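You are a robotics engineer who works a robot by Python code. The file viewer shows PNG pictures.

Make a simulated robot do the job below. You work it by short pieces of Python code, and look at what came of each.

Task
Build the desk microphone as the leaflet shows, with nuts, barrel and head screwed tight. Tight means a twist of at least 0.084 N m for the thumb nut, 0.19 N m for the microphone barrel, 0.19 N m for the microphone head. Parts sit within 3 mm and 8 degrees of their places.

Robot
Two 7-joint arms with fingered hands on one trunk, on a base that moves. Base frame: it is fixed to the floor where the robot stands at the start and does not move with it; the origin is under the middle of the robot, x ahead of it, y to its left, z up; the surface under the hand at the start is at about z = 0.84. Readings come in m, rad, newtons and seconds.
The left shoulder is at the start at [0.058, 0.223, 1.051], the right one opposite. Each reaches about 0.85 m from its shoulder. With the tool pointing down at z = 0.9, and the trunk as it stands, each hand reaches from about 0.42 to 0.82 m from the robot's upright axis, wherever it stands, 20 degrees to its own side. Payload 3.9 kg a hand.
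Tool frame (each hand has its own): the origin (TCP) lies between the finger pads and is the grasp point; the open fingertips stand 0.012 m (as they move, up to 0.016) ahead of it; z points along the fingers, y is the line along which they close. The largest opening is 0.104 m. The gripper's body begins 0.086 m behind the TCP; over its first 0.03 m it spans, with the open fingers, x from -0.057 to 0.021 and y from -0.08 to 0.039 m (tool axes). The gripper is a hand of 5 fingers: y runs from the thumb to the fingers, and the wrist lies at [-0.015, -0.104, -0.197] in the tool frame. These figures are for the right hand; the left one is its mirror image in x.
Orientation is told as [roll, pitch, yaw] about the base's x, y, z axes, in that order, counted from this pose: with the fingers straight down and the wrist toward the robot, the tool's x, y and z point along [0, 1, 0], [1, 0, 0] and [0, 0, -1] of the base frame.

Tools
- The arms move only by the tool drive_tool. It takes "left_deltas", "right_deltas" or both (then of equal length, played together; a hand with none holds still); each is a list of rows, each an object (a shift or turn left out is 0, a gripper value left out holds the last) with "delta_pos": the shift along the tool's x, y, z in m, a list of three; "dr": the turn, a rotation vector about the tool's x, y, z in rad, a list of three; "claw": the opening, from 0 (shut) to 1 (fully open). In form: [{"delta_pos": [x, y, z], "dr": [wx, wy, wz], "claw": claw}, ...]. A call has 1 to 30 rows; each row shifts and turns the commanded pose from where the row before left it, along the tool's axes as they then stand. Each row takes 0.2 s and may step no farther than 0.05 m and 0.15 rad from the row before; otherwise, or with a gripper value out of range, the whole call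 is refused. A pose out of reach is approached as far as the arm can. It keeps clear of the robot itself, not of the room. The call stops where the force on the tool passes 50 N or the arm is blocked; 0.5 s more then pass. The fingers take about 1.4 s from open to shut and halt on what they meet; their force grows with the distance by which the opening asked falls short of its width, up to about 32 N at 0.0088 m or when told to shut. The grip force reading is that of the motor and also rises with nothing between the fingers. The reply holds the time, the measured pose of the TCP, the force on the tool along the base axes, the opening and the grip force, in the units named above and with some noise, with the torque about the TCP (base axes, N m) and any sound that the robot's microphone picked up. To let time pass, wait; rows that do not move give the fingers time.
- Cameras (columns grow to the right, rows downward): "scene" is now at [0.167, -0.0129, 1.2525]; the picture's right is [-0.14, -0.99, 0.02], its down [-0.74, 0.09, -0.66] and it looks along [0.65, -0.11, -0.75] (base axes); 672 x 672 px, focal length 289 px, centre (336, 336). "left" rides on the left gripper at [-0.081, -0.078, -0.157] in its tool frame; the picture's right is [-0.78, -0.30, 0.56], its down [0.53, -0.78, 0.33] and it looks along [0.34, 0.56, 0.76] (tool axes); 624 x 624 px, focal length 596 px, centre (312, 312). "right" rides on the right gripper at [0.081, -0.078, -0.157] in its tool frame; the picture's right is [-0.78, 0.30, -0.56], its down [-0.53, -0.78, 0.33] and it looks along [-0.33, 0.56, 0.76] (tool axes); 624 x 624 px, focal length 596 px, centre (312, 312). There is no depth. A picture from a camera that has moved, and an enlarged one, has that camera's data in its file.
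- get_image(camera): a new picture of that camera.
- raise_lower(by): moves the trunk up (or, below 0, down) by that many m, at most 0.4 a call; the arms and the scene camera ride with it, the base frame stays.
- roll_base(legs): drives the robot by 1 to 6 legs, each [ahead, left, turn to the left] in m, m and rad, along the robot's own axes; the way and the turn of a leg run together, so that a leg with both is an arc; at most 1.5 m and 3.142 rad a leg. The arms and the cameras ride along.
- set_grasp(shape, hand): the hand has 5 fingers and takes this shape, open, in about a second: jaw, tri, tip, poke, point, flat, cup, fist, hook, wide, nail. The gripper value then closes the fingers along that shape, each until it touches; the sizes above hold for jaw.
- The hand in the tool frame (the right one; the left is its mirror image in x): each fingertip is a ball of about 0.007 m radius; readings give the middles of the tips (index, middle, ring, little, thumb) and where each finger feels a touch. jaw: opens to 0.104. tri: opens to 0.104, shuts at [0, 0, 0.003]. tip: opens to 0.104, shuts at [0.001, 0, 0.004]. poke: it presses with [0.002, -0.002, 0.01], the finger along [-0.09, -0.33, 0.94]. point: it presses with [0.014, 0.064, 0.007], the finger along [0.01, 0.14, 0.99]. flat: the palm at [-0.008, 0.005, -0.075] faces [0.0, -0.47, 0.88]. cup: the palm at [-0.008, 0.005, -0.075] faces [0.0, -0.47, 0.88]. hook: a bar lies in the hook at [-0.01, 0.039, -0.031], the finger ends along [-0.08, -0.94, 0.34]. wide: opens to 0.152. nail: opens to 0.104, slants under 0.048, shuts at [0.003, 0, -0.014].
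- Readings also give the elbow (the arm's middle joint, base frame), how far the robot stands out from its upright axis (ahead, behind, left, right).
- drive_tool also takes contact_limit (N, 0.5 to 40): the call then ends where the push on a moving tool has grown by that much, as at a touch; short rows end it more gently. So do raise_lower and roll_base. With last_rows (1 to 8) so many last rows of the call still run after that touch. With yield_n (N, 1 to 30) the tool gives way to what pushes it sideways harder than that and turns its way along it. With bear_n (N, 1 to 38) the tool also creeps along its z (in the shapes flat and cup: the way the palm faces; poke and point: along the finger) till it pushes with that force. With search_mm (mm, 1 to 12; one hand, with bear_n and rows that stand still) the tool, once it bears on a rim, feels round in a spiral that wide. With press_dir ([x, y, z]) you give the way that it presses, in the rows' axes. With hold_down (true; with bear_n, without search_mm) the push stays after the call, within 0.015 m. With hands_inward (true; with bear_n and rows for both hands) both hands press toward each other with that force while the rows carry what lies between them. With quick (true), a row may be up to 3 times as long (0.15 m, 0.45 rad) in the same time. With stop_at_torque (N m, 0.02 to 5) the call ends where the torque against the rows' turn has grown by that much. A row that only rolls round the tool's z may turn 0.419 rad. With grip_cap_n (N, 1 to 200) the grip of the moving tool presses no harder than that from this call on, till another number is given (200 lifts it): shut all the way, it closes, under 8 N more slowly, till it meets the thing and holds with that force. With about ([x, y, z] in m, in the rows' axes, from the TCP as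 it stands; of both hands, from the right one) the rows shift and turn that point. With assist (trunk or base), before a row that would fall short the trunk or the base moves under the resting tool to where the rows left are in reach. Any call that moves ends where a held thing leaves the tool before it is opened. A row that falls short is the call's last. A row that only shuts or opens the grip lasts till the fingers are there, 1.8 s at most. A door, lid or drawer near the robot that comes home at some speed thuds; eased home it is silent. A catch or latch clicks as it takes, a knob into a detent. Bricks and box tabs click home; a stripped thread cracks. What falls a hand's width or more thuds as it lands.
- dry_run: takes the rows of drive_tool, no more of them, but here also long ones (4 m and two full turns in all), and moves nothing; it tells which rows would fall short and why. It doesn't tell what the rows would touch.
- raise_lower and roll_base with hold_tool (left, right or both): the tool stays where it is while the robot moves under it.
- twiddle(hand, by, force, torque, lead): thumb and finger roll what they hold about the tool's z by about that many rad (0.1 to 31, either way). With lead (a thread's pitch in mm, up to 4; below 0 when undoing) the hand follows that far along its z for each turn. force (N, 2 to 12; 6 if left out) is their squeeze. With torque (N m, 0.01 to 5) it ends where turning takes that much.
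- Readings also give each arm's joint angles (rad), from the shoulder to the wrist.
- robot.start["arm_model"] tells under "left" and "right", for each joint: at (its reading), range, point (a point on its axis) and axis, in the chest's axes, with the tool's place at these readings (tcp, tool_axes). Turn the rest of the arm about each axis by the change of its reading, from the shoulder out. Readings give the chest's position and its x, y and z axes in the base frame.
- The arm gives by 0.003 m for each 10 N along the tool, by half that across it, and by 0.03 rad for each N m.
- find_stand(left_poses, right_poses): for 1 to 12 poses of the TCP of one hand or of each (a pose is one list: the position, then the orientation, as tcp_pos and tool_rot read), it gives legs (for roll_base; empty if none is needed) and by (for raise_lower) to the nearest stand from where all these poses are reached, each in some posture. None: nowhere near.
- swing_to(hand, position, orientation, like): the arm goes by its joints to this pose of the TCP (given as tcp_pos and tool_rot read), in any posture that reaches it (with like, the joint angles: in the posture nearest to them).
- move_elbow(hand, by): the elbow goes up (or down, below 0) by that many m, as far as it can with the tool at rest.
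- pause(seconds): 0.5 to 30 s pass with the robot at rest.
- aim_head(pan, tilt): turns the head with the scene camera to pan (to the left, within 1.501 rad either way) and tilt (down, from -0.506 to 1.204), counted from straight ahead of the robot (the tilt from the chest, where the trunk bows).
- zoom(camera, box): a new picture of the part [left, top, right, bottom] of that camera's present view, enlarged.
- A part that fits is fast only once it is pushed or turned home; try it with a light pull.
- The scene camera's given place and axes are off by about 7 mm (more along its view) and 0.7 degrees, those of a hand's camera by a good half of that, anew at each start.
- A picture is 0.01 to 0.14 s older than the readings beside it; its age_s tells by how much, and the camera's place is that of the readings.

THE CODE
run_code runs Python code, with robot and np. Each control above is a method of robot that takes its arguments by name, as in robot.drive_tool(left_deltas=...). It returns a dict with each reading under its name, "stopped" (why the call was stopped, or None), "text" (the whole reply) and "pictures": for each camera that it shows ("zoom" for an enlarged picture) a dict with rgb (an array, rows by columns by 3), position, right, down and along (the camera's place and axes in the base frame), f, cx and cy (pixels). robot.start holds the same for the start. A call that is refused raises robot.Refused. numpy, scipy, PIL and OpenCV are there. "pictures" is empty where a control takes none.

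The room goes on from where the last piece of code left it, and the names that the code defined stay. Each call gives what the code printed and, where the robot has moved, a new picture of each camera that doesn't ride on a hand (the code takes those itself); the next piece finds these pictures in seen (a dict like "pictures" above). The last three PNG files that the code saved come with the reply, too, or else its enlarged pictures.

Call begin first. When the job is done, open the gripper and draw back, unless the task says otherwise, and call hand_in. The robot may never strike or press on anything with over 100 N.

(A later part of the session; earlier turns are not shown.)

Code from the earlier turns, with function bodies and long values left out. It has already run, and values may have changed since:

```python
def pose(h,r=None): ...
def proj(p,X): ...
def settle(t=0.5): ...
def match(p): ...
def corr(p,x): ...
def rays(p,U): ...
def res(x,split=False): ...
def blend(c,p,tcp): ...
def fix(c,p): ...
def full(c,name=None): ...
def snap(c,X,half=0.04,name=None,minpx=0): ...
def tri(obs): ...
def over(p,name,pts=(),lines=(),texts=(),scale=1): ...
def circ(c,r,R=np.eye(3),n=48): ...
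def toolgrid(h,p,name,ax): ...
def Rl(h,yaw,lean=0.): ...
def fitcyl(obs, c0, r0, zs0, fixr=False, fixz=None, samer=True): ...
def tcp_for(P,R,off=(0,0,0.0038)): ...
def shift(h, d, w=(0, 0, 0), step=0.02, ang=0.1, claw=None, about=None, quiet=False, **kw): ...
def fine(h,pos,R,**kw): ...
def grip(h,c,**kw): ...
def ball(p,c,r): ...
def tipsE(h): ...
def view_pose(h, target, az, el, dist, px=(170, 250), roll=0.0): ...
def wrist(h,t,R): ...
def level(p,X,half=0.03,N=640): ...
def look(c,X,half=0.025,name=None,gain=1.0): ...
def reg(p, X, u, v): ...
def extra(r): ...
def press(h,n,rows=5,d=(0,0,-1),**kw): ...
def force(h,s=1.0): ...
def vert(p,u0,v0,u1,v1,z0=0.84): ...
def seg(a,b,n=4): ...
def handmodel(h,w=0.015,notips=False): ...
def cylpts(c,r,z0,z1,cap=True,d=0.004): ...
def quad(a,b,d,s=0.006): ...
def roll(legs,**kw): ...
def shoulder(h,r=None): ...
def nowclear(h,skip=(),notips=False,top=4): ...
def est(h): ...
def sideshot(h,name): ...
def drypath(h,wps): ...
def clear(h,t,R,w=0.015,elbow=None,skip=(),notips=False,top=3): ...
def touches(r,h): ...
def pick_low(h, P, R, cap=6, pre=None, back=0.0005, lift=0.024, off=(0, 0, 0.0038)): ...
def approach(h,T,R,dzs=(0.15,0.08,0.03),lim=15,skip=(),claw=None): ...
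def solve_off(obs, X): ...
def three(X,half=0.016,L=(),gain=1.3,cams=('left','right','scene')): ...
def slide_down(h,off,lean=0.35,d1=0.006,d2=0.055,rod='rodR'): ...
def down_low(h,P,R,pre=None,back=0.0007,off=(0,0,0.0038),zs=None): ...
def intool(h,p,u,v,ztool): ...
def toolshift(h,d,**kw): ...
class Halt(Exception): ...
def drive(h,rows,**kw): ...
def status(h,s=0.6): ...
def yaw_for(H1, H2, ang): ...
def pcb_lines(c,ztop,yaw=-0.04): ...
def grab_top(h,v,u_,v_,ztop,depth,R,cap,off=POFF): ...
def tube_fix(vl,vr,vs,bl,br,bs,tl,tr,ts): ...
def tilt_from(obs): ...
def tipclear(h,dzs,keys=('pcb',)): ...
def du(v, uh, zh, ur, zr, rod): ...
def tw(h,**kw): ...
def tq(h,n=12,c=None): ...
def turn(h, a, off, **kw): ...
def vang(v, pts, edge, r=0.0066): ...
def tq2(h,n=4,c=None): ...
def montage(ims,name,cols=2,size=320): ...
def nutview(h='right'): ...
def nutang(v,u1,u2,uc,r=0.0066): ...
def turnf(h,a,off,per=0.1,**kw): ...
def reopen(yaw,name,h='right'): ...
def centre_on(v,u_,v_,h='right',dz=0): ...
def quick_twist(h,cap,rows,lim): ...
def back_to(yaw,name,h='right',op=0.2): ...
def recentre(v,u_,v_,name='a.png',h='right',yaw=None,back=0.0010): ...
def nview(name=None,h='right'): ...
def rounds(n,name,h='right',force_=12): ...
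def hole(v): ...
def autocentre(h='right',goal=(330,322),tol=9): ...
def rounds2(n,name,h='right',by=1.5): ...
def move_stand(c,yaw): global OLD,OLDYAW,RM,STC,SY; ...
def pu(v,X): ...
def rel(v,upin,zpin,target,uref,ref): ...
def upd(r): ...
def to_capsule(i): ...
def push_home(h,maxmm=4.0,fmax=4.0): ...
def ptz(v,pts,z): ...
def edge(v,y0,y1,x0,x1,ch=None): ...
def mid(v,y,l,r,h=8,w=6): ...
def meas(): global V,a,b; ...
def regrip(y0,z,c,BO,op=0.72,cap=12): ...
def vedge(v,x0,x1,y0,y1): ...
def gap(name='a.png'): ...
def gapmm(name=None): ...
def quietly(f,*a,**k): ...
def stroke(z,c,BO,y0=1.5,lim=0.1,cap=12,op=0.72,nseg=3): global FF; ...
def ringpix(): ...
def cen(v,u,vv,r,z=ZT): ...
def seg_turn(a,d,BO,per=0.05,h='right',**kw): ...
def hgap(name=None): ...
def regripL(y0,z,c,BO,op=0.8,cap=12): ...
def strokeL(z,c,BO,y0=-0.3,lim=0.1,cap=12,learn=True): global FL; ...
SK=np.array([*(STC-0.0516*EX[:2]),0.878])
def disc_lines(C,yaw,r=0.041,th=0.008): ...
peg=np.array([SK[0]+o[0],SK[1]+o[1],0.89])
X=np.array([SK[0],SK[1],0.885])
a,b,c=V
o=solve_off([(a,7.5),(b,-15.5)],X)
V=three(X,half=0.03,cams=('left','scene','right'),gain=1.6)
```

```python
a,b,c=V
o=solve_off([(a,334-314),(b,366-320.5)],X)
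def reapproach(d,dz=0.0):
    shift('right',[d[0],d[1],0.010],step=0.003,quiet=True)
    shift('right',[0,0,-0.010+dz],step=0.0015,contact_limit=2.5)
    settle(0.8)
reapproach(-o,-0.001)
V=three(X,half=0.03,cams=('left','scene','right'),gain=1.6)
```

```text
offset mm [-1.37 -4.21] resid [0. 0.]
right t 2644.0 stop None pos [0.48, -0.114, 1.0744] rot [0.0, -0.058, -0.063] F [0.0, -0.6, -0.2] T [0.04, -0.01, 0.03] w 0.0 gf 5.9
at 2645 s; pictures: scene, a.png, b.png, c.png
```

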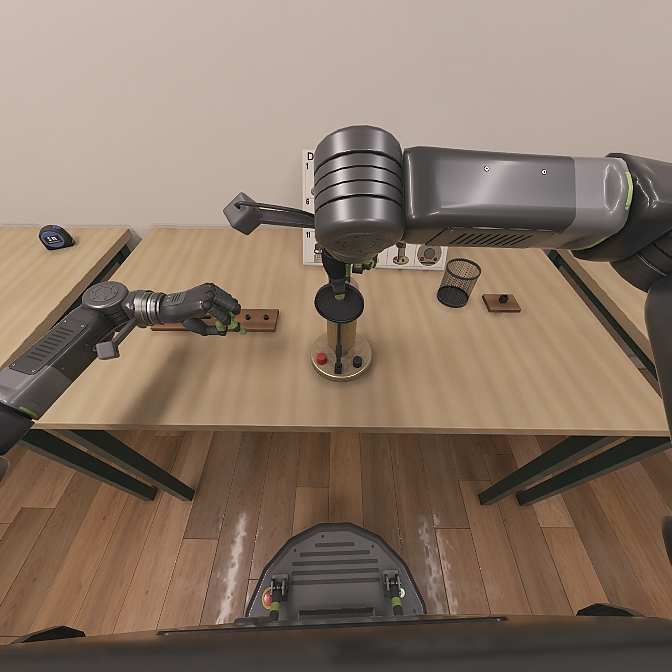

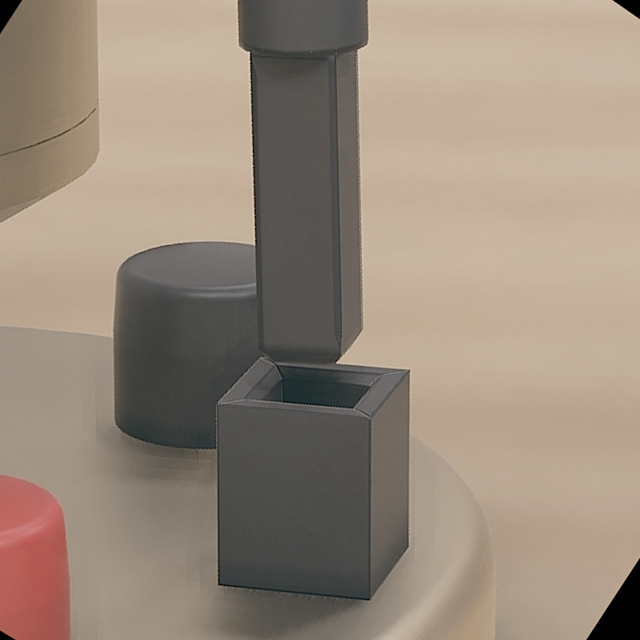

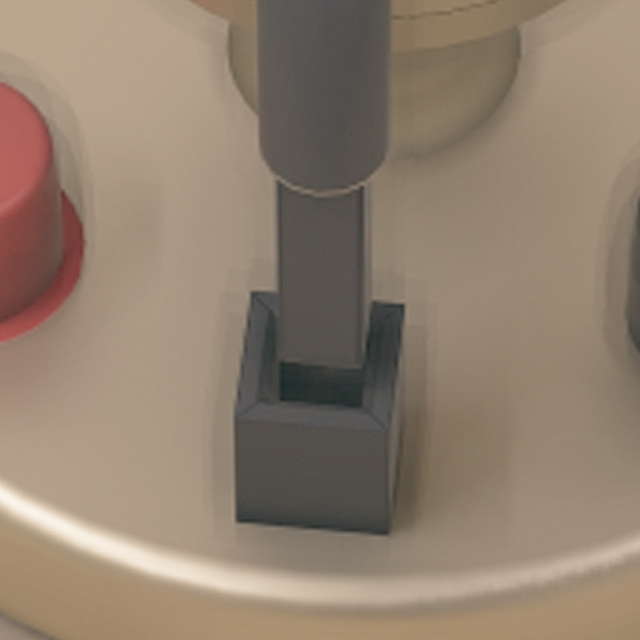

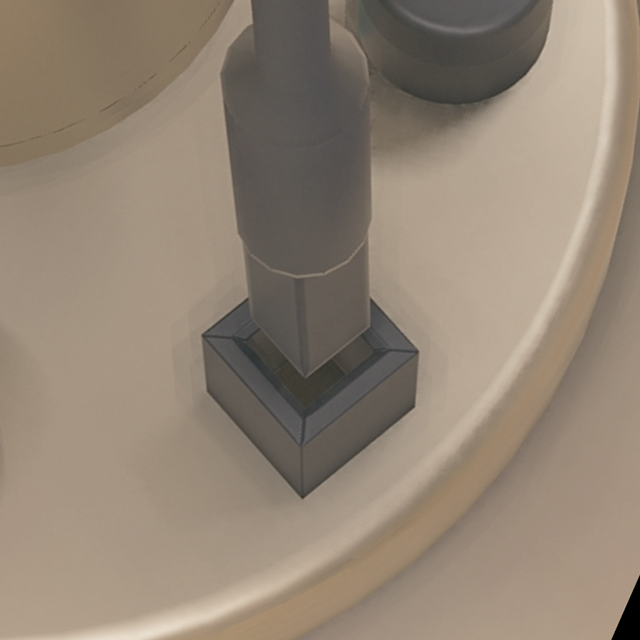

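```python
r=shift('right',[0,0,-0.008],step=0.001,contact_limit=2);status('right');extra(r);nowclear('right')
a=look('left',X,0.03,name='a.png',gain=1.6);b=look('scene',X,0.03,name='b.png',gain=1.6)
c=look('left',np.array([SK[0]+0.01,SK[1],0.98]),0.12,name='c.png',gain=1.3)
```

```text
right t 2647.3 stop None pos [0.4812, -0.1125, 1.067] rot [0.0, -0.058, -0.063] F [-0.4, -0.3, -1.0] T [0.03, 0.05, 0.01] w 0.0 gf 5.9
['right_touch: [[0.0089, 0.002, 0.0025], [-0.0079, -0.0003, 0.003], -, -, [-0.0011, -0.0009, 0.0034]]']
  tips [0.0092, 0.0072, 0.0039] [-0.0088, 0.0052, 0.0043] [0.0002, -0.0073, 0.0031] w 0.0 gf 6.1 F [-0.16, -0.01, -0.03] z 1.067
right clear [(9, 'mhead'), (43, 'caps'), (61, 'body'), (68, 'plate')] upper arm (290, 'mhead') elbow [ 0.3661 -0.4235  1.2308]
at 2648 s; pictures: scene, a.png, b.png, c.png
```

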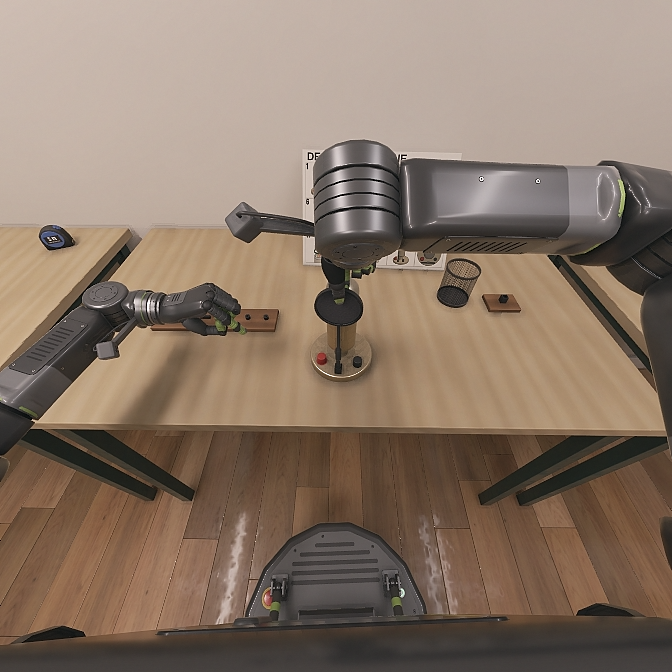

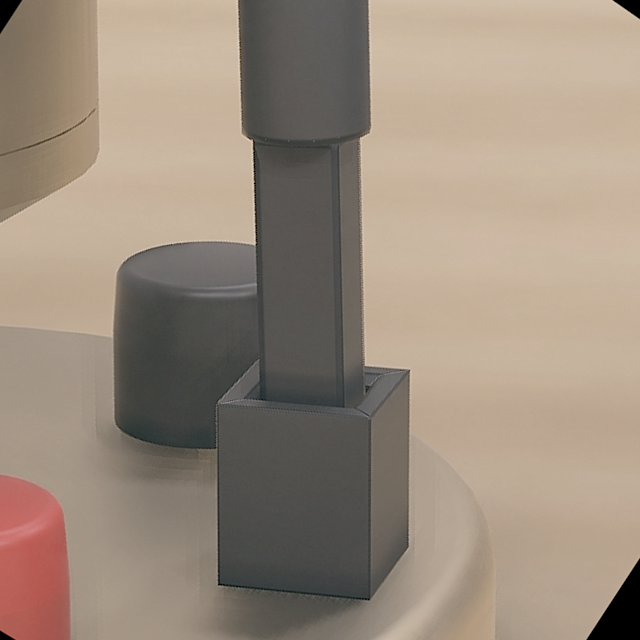

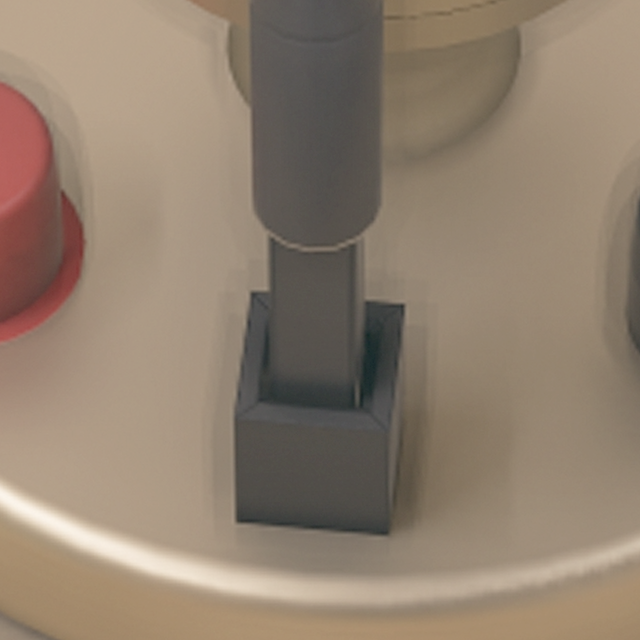

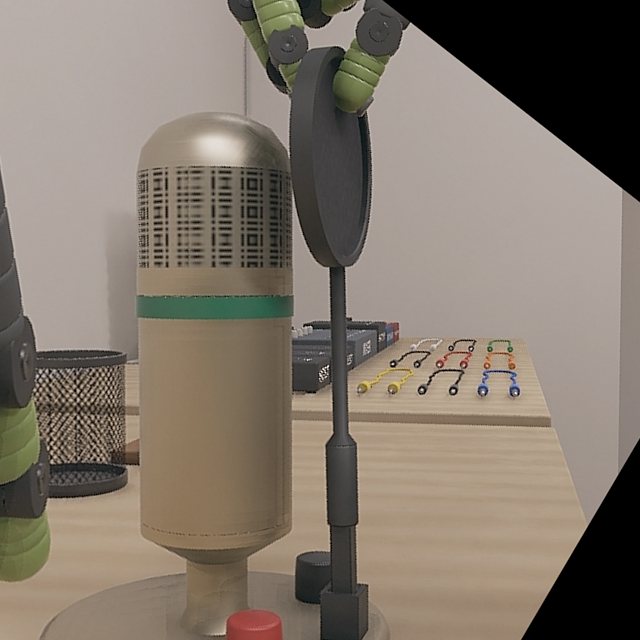

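```python
tl=tilt_from([(a,-0.018),(b,0.0)]);w=np.cross([tl[0],tl[1],1],[0,0,1])
r=shift('right',[0,0,-0.003],w=w,about=[SK[0],SK[1],0.872],step=0.001,ang=0.005,contact_limit=2.5);status('right')
r=shift('right',[0,0,-0.012],step=0.001,contact_limit=2);status('right');extra(r);nowclear('right')
a=look('left',X,0.03,name='a.png',gain=1.6);b=look('scene',X,0.03,name='b.png',gain=1.6)
c=look('left',np.array([SK[0]+0.01,SK[1],0.98]),0.12,name='c.png',gain=1.3)
```

```text
tilt [ 0.0182 -0.0008] [-0.  0.]
right t 2649.4 stop None pos [0.4767, -0.1132, 1.0634] rot [0.001, -0.074, -0.063] F [0.0, -0.5, -0.1] T [-0.01, 0.01, -0.01] w 0.0 gf 5.8
['right_touch: [[0.0088, 0.0008, 0.0032], [-0.0088, -0.0007, 0.0024], -, -, [-0.0008, -0.0008, 0.003]]']
  tips [0.0092, 0.0072, 0.0039] [-0.0088, 0.0052, 0.0043] [0.0002, -0.0073, 0.0031] w 0.0 gf 6.2 F [0.32, 0.23, -0.76] z 1.0633
right t 2653.0 stop stopped in row 12 (right hand): the force on the tool changed by as much as was asked; the commanded pose now lies on the row's line, as far along as the tool got pos [0.4754, -0.1135, 1.0532] rot [0.001, -0.074, -0.063] F [0.3, 0.5, 1.3] T [0.01, 0.0, 0.02] w 0.0 gf 6.0
['right_touch: [[0.0095, 0.001, 0.0032], [-0.0083, -0.0003, 0.0045], -, -, [-0.0001, -0.001, 0.0033]]']
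  tips [0.0092, 0.0072, 0.0039] [-0.0076, 0.0048, 0.0043] [0.0002, -0.0073, 0.0031] w 0.0 gf 5.6 F [-0.02, 0.0, 0.89] z 1.0534
  >> ["stopped in row 12 (right hand): the force on the tool changed by as much as was asked; the commanded pose now lies on the row's line, as far along as the tool got"]
right clear [(6, 'mhead'), (33, 'caps'), (49, 'body'), (56, 'plate')] upper arm (287, 'mhead') elbow [ 0.3665 -0.4241  1.2244]
at 2654 s; pictures: scene, a.png, b.png, c.png
```

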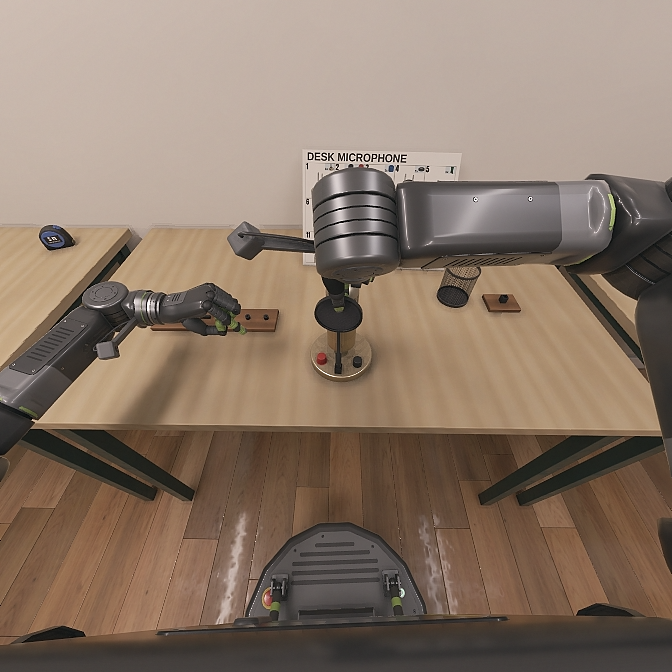

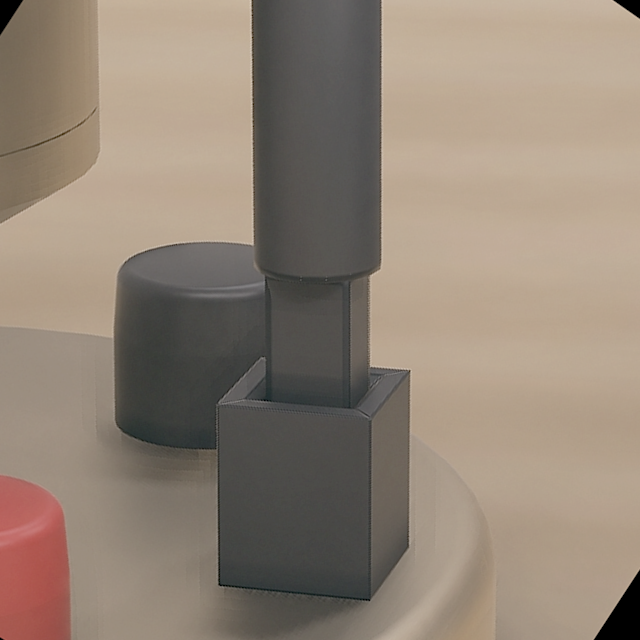

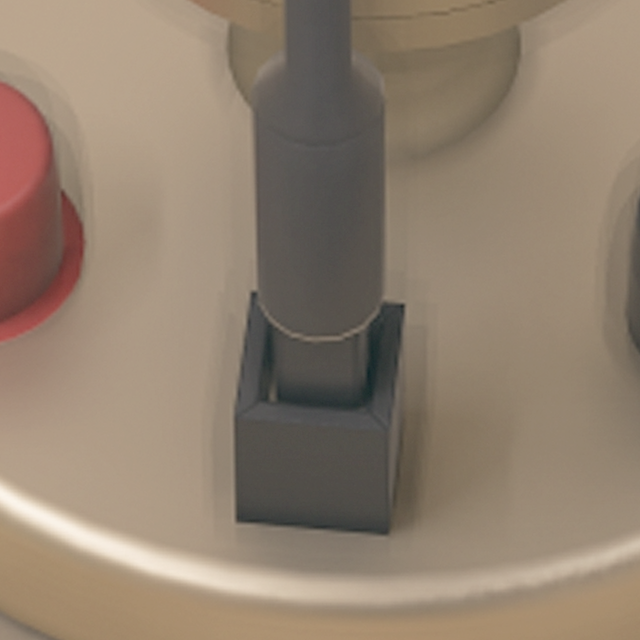

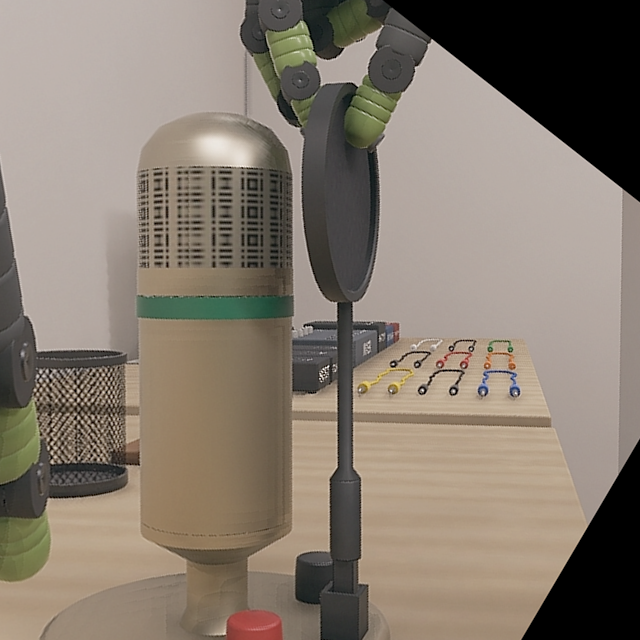

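```python
grip('right',0.0,grip_cap_n=9)
print(push_home('right',6,6.0));status('right')
a=look('left',X,0.03,name='a.png',gain=1.6);b=look('scene',X,0.03,name='b.png',gain=1.6)
c=look('left',np.array([SK[0]+0.01,SK[1],0.98]),0.12,name='c.png',gain=1.3)
```

```text
right t 2654.2 stop None pos [0.4752, -0.1134, 1.0533] rot [-0.001, -0.074, -0.063] F [-0.1, 0.4, 0.5] T [0.0, -0.03, 0.03] w 0.0 gf 8.9
['right_fingertips: [[0.0086, 0.0056, 0.0037], [-0.0092, 0.0048, 0.0043], [-0.0243, -0.0041, -0.0654], [-0.037, -0.0049, -0.0707], [0.0002, -0.0073, 0.0031]]', 'right_touch: [[0.0091, 0.001, 0.0021], [-0.0086, -0.0003, 0.0022], -, -, [-0.0001, -0.0032, 0.0028]]']
F [-0.06, -0.32, 0.57] pos [0.4752, -0.1135, 1.0533]
F [0.22, 0.08, 2.53] pos [0.4753, -0.1134, 1.0531]
F [0.37, -0.1, 4.31] pos [0.4753, -0.1132, 1.0529]
F [0.04, 0.3, 4.42] pos [0.4753, -0.1138, 1.0528]
F [-0.29, -0.66, 6.0] pos [0.4755, -0.1139, 1.053]
F [0.11, -0.27, 6.51] pos [0.4755, -0.1139, 1.053]
[]
['right_touch: [[0.0088, 0.0005, 0.002], [-0.0091, 0.0004, 0.0037], -, -, [-0.0001, -0.001, 0.0028]]']
  tips [0.0086, 0.0056, 0.0037] [-0.0092, 0.0048, 0.0043] [0.0002, -0.0073, 0.0031] w 0.0 gf 9.3 F [-0.15, 0.26, 6.31] z 1.053
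at 2660 s; pictures: scene, a.png, b.png, c.png
```

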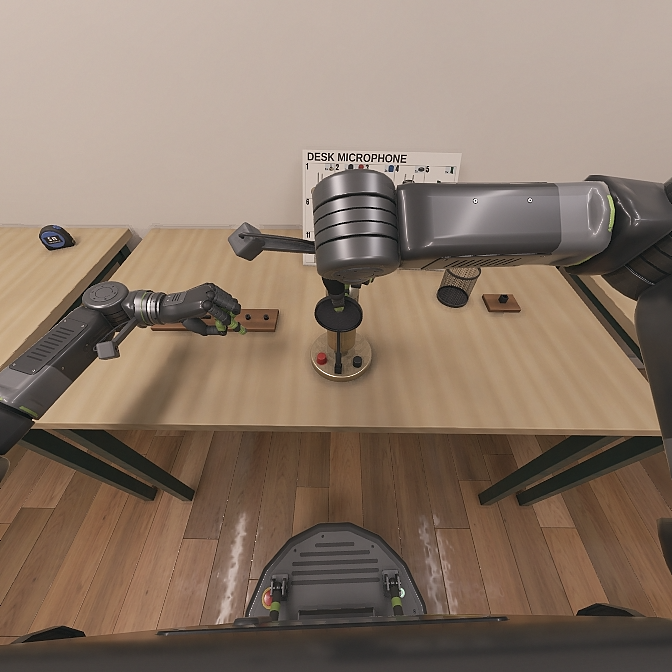

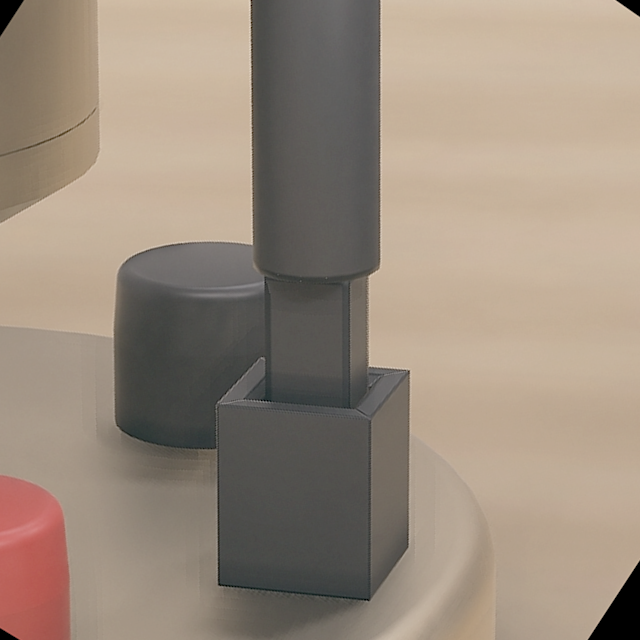

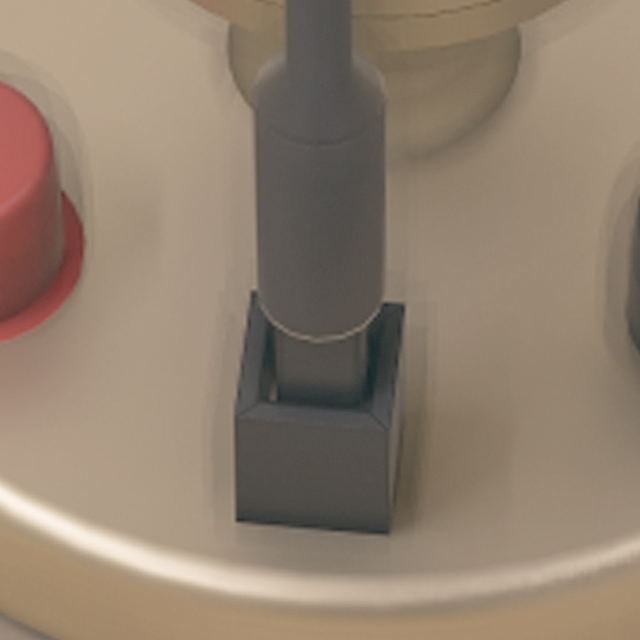

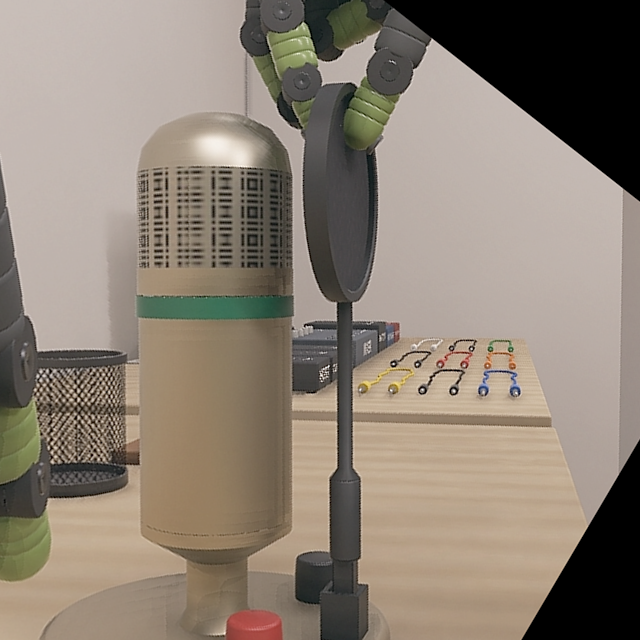

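```python
grip('right',0.0,grip_cap_n=13)
print(push_home('right',4.2,10.5));status('right')
a=look('left',X,0.03,name='a.png',gain=1.6)
for i in range(8):
    shift('right',[0,0,0.001],quiet=True);F=force('right',0.5)
    if F[2]<1.3: break
status('right')
b=look('scene',np.array([SK[0],SK[1],0.96]),0.12,name='b.png',gain=1.4)
c=look('left',np.array([SK[0]+0.01,SK[1],0.98]),0.12,name='c.png',gain=1.3)
```

```text
right t 2660.6 stop None pos [0.4755, -0.1139, 1.0529] rot [0.001, -0.076, -0.063] F [-0.1, -0.4, 6.7] T [0.0, 0.03, -0.04] w 0.0 gf 12.6
['right_fingertips: [[0.0086, 0.0056, 0.0037], [-0.0092, 0.0048, 0.0043], [-0.0243, -0.0041, -0.0654], [-0.037, -0.0049, -0.0707], [0.0002, -0.0073, 0.0031]]', 'right_touch: [[0.0083, 0.0007, 0.0031], [-0.0086, -0.0001, 0.003], -, -, [0.0008, -0.001, 0.0026]]']
F [-0.29, 0.16, 6.64] pos [0.4756, -0.1137, 1.0527]
F [0.14, -0.14, 8.06] pos [0.4758, -0.1139, 1.0525]
F [-0.47, -0.14, 8.67] pos [0.4757, -0.1139, 1.0525]
F [0.02, 0.12, 8.61] pos [0.4757, -0.1138, 1.0526]
F [-0.4, -0.29, 10.2] pos [0.476, -0.1138, 1.0525]
F [0.11, -0.05, 11.95] pos [0.4763, -0.1116, 1.0514]
[]
['right_touch: [[0.0079, 0.0017, 0.004], [-0.0092, -0.0002, 0.0033], -, -, [-0.0011, -0.0008, 0.0035]]']
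  tips [0.0081, 0.0058, 0.0037] [-0.0099, 0.0048, 0.0036] [-0.0013, -0.006, 0.0022] w 0.0 gf 12.8 F [-0.26, 0.06, 11.88] z 1.0514
F [0.13, -0.34, 10.97] pos [0.4763, -0.112, 1.0516]
F [-0.15, -0.25, 8.52] pos [0.4764, -0.1134, 1.0517]
F [0.05, -0.26, 6.74] pos [0.4764, -0.1131, 1.0519]
F [0.12, 0.06, 4.81] pos [0.4764, -0.1138, 1.0521]
F [-0.18, -0.16, 3.11] pos [0.4763, -0.1141, 1.0529]
F [-0.06, -0.26, 1.43] pos [0.4762, -0.1139, 1.0531]
F [-0.15, -0.33, -0.58] pos [0.4769, -0.1135, 1.0533]
['right_touch: [[0.0086, 0.0008, 0.0036], [-0.0087, 0.0002, 0.0034], -, -, [-0.0007, -0.0009, 0.0034]]']
  tips [0.008, 0.0047, 0.0039] [-0.0085, 0.0052, 0.0042] [0.0002, -0.007, 0.003] w 0.0 gf 13.5 F [-0.2, 0.05, -0.21] z 1.0533
at 2675 s; pictures: scene, a.png, b.png, c.png
```

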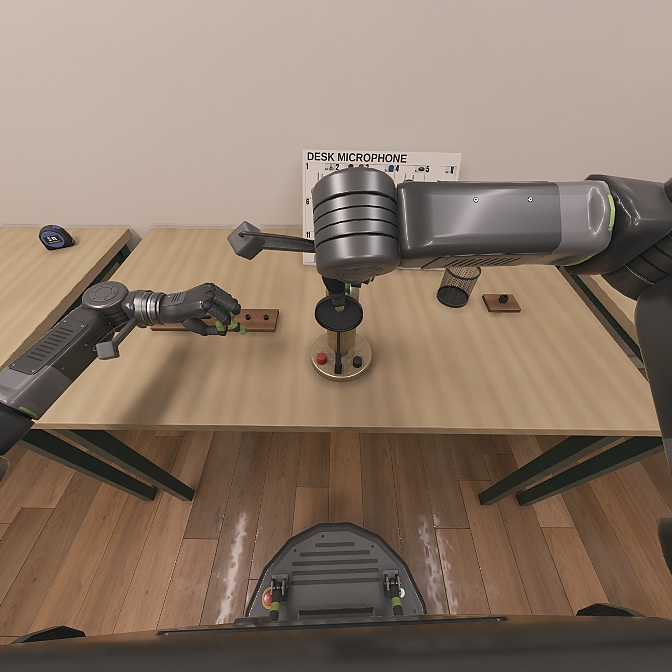

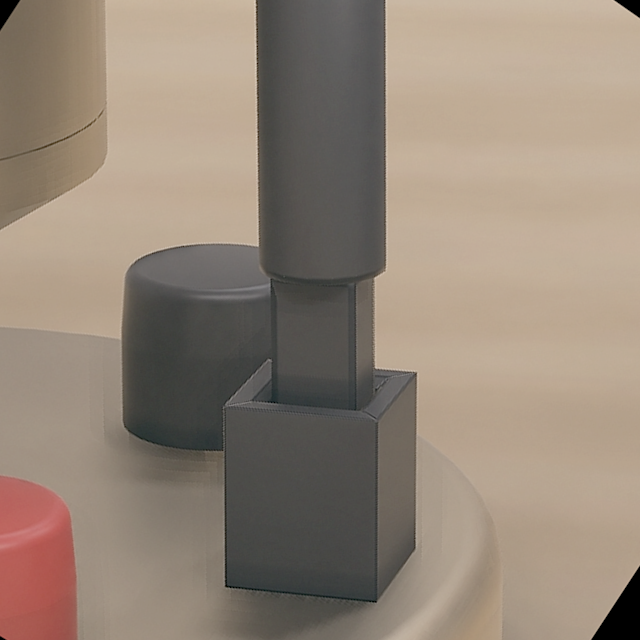

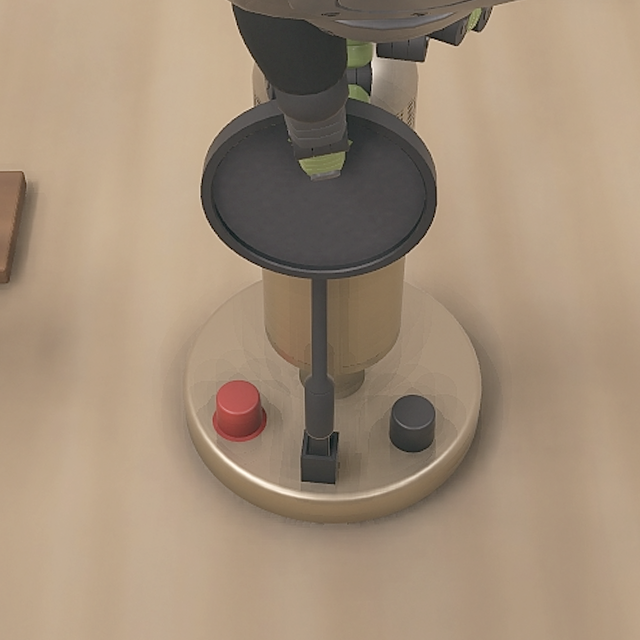

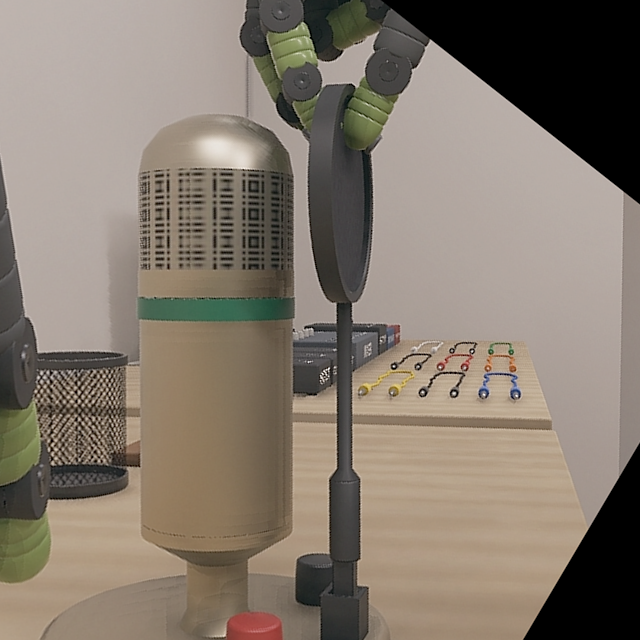

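```python
grip('right',0.0,grip_cap_n=4);settle(0.6)
shift('right',[0,0,-0.0006],quiet=True);status('right')
def popview():
    settle(0.5)
    DC=np.array([SK[0],SK[1],1.025])
    a=look('right',DC,0.05,gain=1.7);over(a,'a.png',lines=disc_lines(DC,SY,0.04))
    b=look('left',X,0.03,name='b.png',gain=1.6)
    c=look('left',np.array([SK[0]+0.01,SK[1],0.98]),0.12,gain=1.3);over(c,'c.png',lines=disc_lines(DC,SY,0.04))
    return a,b,c
V=popview()
```

```text
right t 2675.3 stop None pos [0.4769, -0.1135, 1.0533] rot [0.0, -0.074, -0.063] F [-0.6, -0.4, -0.6] T [-0.05, 0.04, 0.02] w 0.0 gf 5.5
['right_fingertips: [[0.0084, 0.0067, 0.0036], [-0.0084, 0.005, 0.0042], [-0.0243, -0.0041, -0.0654], [-0.037, -0.0049, -0.0707], [-0.0006, -0.0082, 0.0032]]', 'right_touch: [[0.0075, -0.0004, 0.0028], [-0.0077, 0.0003, 0.0041], -, -, [-0.0003, -0.0014, 0.0047]]']
['right_touch: [[0.0086, 0.0015, 0.0028], [-0.009, -0.0007, 0.0035], -, -, [0.0004, -0.002, 0.004]]']
  tips [0.0077, 0.006, 0.0037] [-0.0084, 0.0057, 0.0044] [-0.0006, -0.0082, 0.0032] w 0.0 gf 3.9 F [-0.04, -0.55, 2.04] z 1.053
at 2677 s; pictures: scene, a.png, b.png, c.png
```

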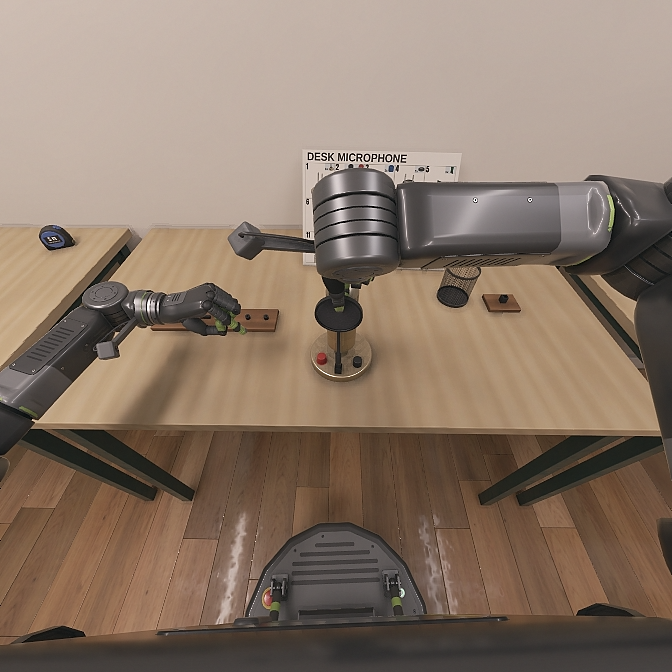

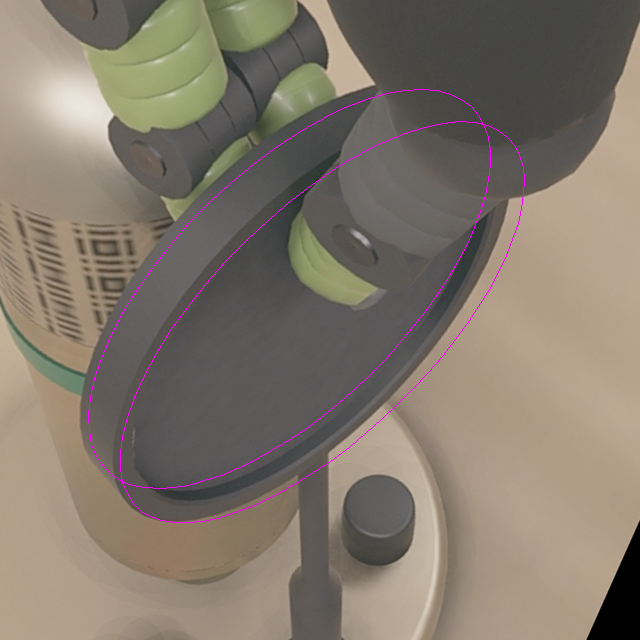

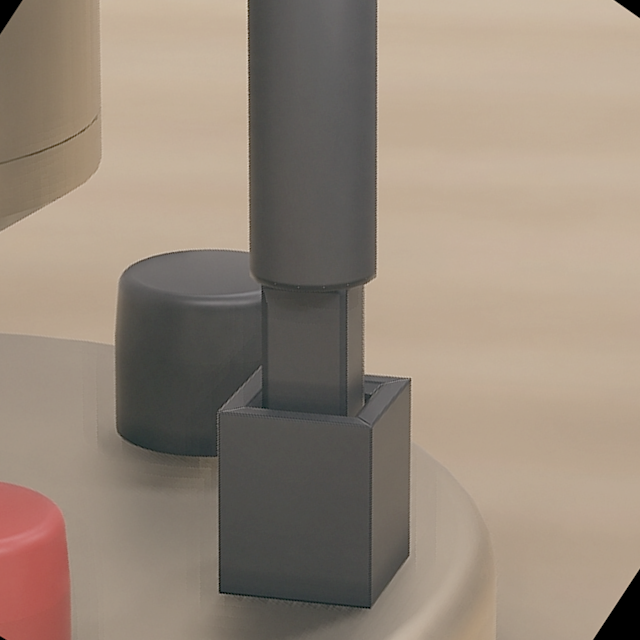

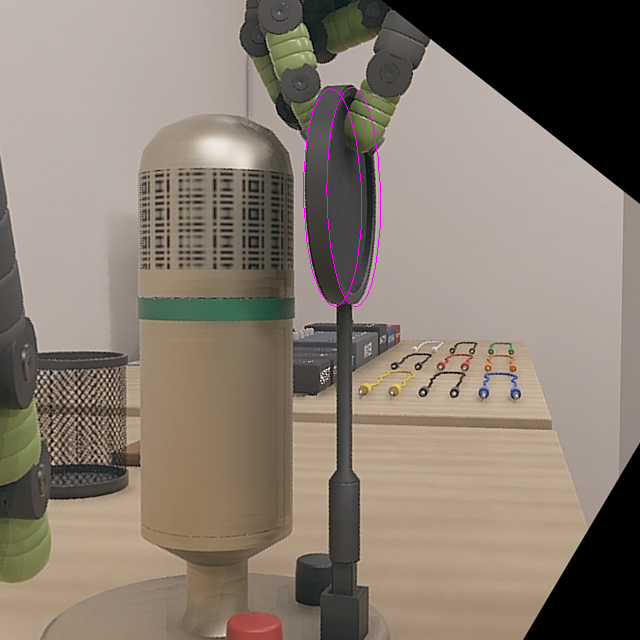

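```python
t,R=pose('right')
shift('right',[-0.0005,0,0],w=[0,0,-0.04],about=[t[0],t[1],0.86],ang=0.01);status('right')
V=popview()
```

```text
right t 2678.7 stop None pos [0.4768, -0.1132, 1.0531] rot [0.004, -0.071, -0.108] F [-0.8, -0.4, 1.6] T [-0.03, -0.01, 0.01] w 0.0 gf 4.3
['right_touch: [[0.0094, 0.0003, 0.0024], [-0.0081, 0.0001, 0.0038], -, -, [-0.0006, -0.0017, 0.0032]]']
  tips [0.0095, 0.0062, 0.0041] [-0.0092, 0.005, 0.0042] [-0.0006, -0.0082, 0.0032] w 0.0 gf 3.6 F [-0.29, -0.11, 0.71] z 1.0531
at 2680 s; pictures: scene, a.png, b.png, c.png
```

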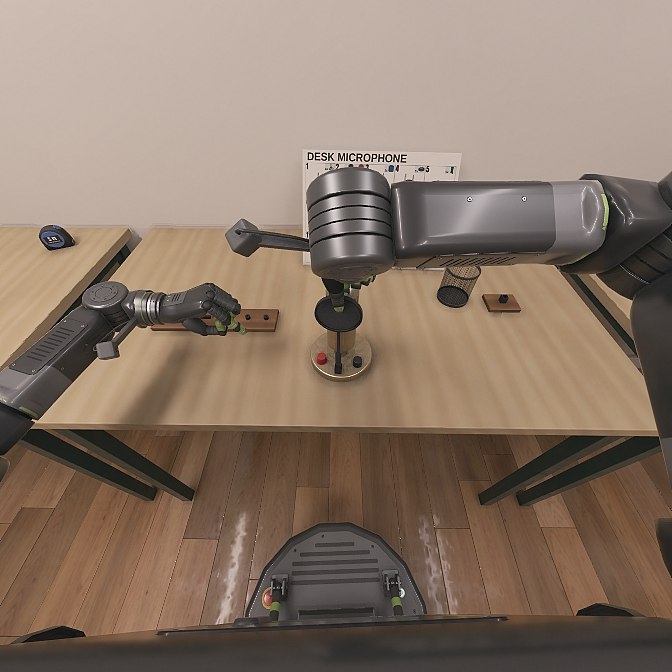

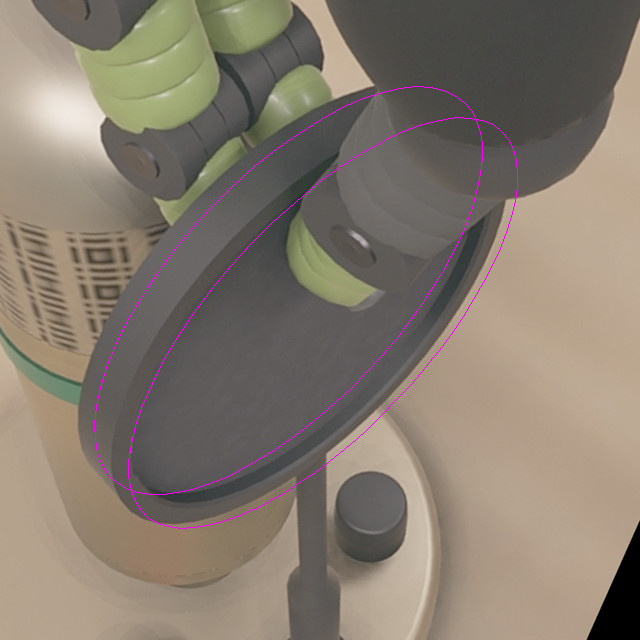

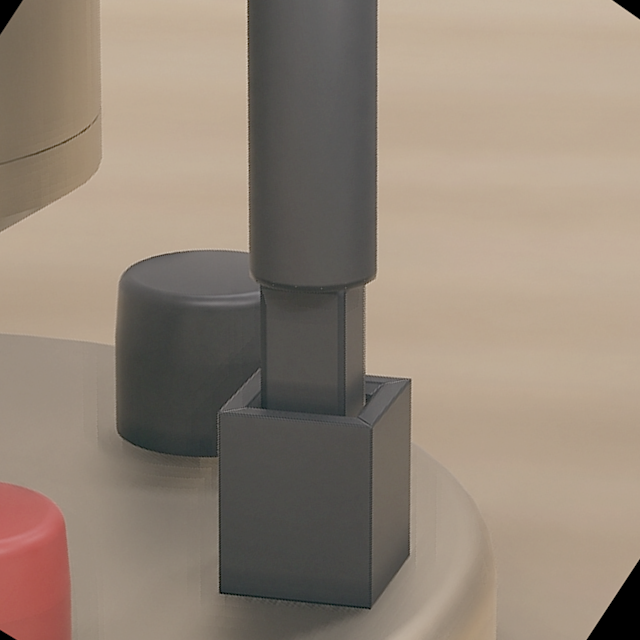

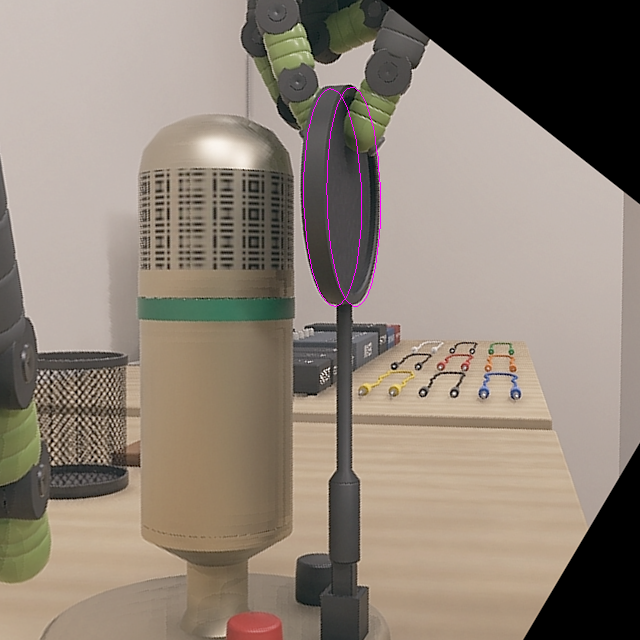

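```python
grip('right',0.06);settle(1.0)
grip('right',0.17);settle(1.0);status('right')
V=popview()
```

```text
right t 2681.1 stop None pos [0.4754, -0.1142, 1.0539] rot [0.004, -0.074, -0.107] F [0.6, -0.3, -0.5] T [-0.02, -0.01, 0.0] w 0.0074 gf 0.1
['right_fingertips: [[0.0093, 0.0093, 0.004], [-0.0074, 0.0104, 0.0037], [-0.0254, -0.006, -0.0592], [-0.0364, -0.0073, -0.0644], [-0.0007, -0.0114, 0.0022]]']
right t 2682.8 stop None pos [0.4754, -0.1142, 1.0539] rot [0.004, -0.074, -0.107] F [0.2, 0.6, -0.1] T [-0.03, -0.02, 0.03] w 0.018 gf 0.0
['right_fingertips: [[0.0087, 0.0161, 0.0042], [-0.0084, 0.0162, 0.0042], [-0.0253, -0.008, -0.0546], [-0.0366, -0.0085, -0.0622], [0.0002, -0.0155, 0.0021]]']
[]
  tips [0.0087, 0.0161, 0.0042] [-0.0084, 0.0162, 0.0042] [0.0002, -0.0155, 0.0021] w 0.0185 gf 0.0 F [-0.48, 0.09, -0.23] z 1.0539
at 2685 s; pictures: scene, a.png, b.png, c.png
```

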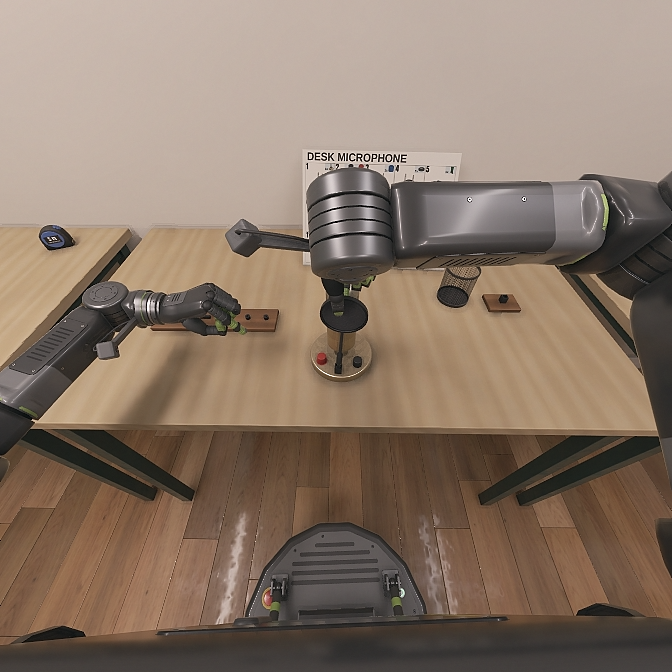

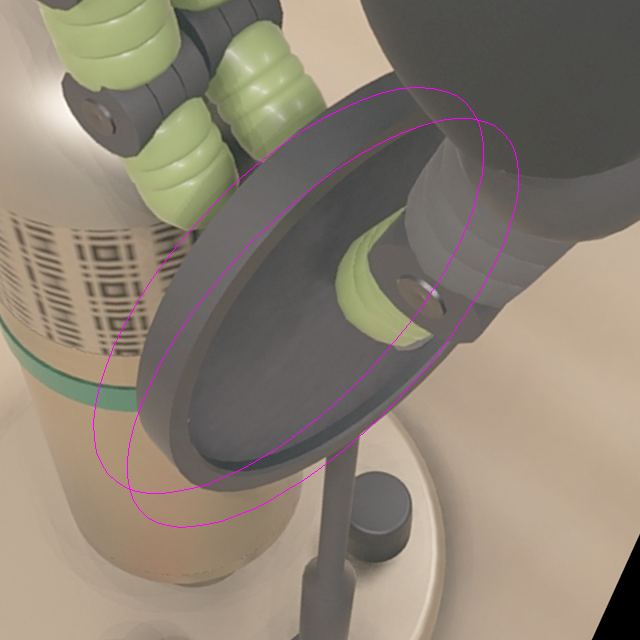

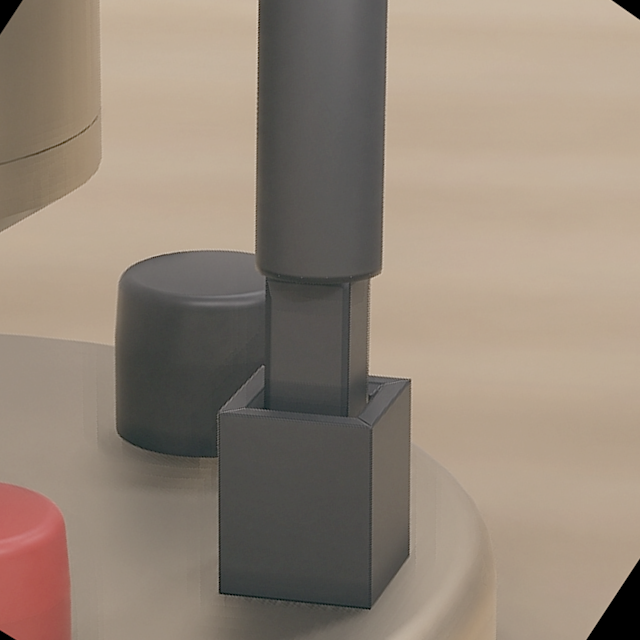

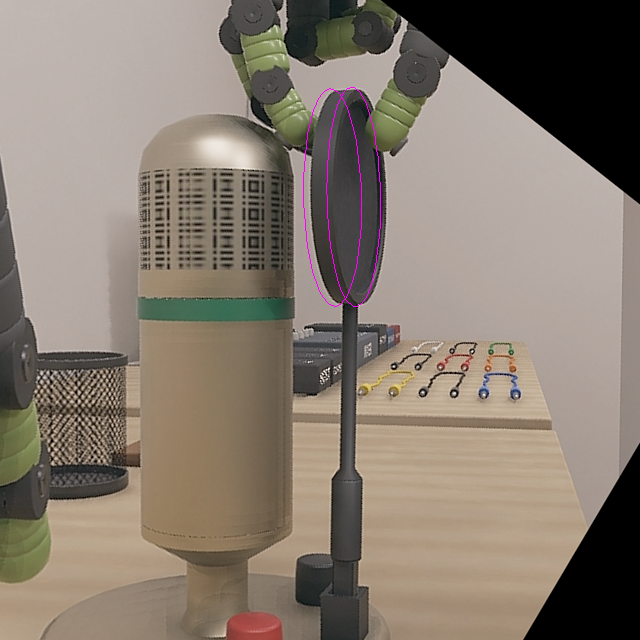

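```python
def stemtilt(show=True):
    settle(0.4)
    C=np.array([SK[0],SK[1],0.945]);obs=[];ims=[]
    for cam,n in (('left','a'),('scene','b')):
        v=look(cam,C,0.06,gain=1.3);im=v['rgb'].astype(float)
        zs=np.arange(0.930,0.9801,0.005);us=[]
        for z in zs:
            u,y=proj(v,np.array([[SK[0],SK[1],z]]))[0];y=int(y)
            row=im[y-3:y+4].mean(0).sum(1);x0=int(u)-65;seg=row[x0:x0+130]
            k=np.convolve(seg,np.ones(26)/26,'same');c=20+int(np.argmin(k[20:-20]))+x0
            e1=edge(v,y-3,y+4,c-22,c-6);e2=edge(v,y-3,y+4,c+6,c+22)
            d=(np.array([SK[0],SK[1],z])-v['position'])@v['along']
            us.append(((e1+e2)/2-u)*d/v['f'])
        us=np.array(us);A=np.c_[zs-0.86,np.ones(len(zs))];p=np.linalg.lstsq(A,us,rcond=None)[0]
        print(cam,'offsets mm',(us*1000).round(1),'slope',round(p[0],4),'at foot',round(p[1]*1000,1))
        obs.append((v,p[0]))
        if show: over(v,n+'.png',lines=[np.array([[SK[0],SK[1],0.878],[SK[0],SK[1],1.0]])])
    return tilt_from(obs)
tl=stemtilt()
```

```text
Traceback (most recent call last):
  File "code343", line 19, in <module>
    tl=stemtilt()
  File "code343", line 2, in stemtilt
    settle(0.4)
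    ~~~~~~^^^^^
  File "code10", line 4, in settle
    return upd(robot.pause(seconds=t))
               ~~~~~~~~~~~^^^^^^^^^^^
Refused: 0.4 is not a number from 0.5 to 30
at 2685 s; pictures: none, as the robot has not moved
```

```python
_settle=settle
def settle(t=0.5): return _settle(max(t,0.5))
tl=stemtilt()
```

```text
left offsets mm [ 0.5  0.6  0.7  0.8  0.9  0.9  0.2  1.1 -0.8  1.3  1.4] slope 0.0042 at foot 0.3
scene offsets mm [3.1 3.4 3.6 3.9 4.1 4.4 4.7 5.  5.2 5.5 5.8] slope 0.0528 at foot -0.6
tilt [ 0.0023 -0.053 ] [ 0. -0.]
at 2685 s; pictures: scene, a.png, b.png
```

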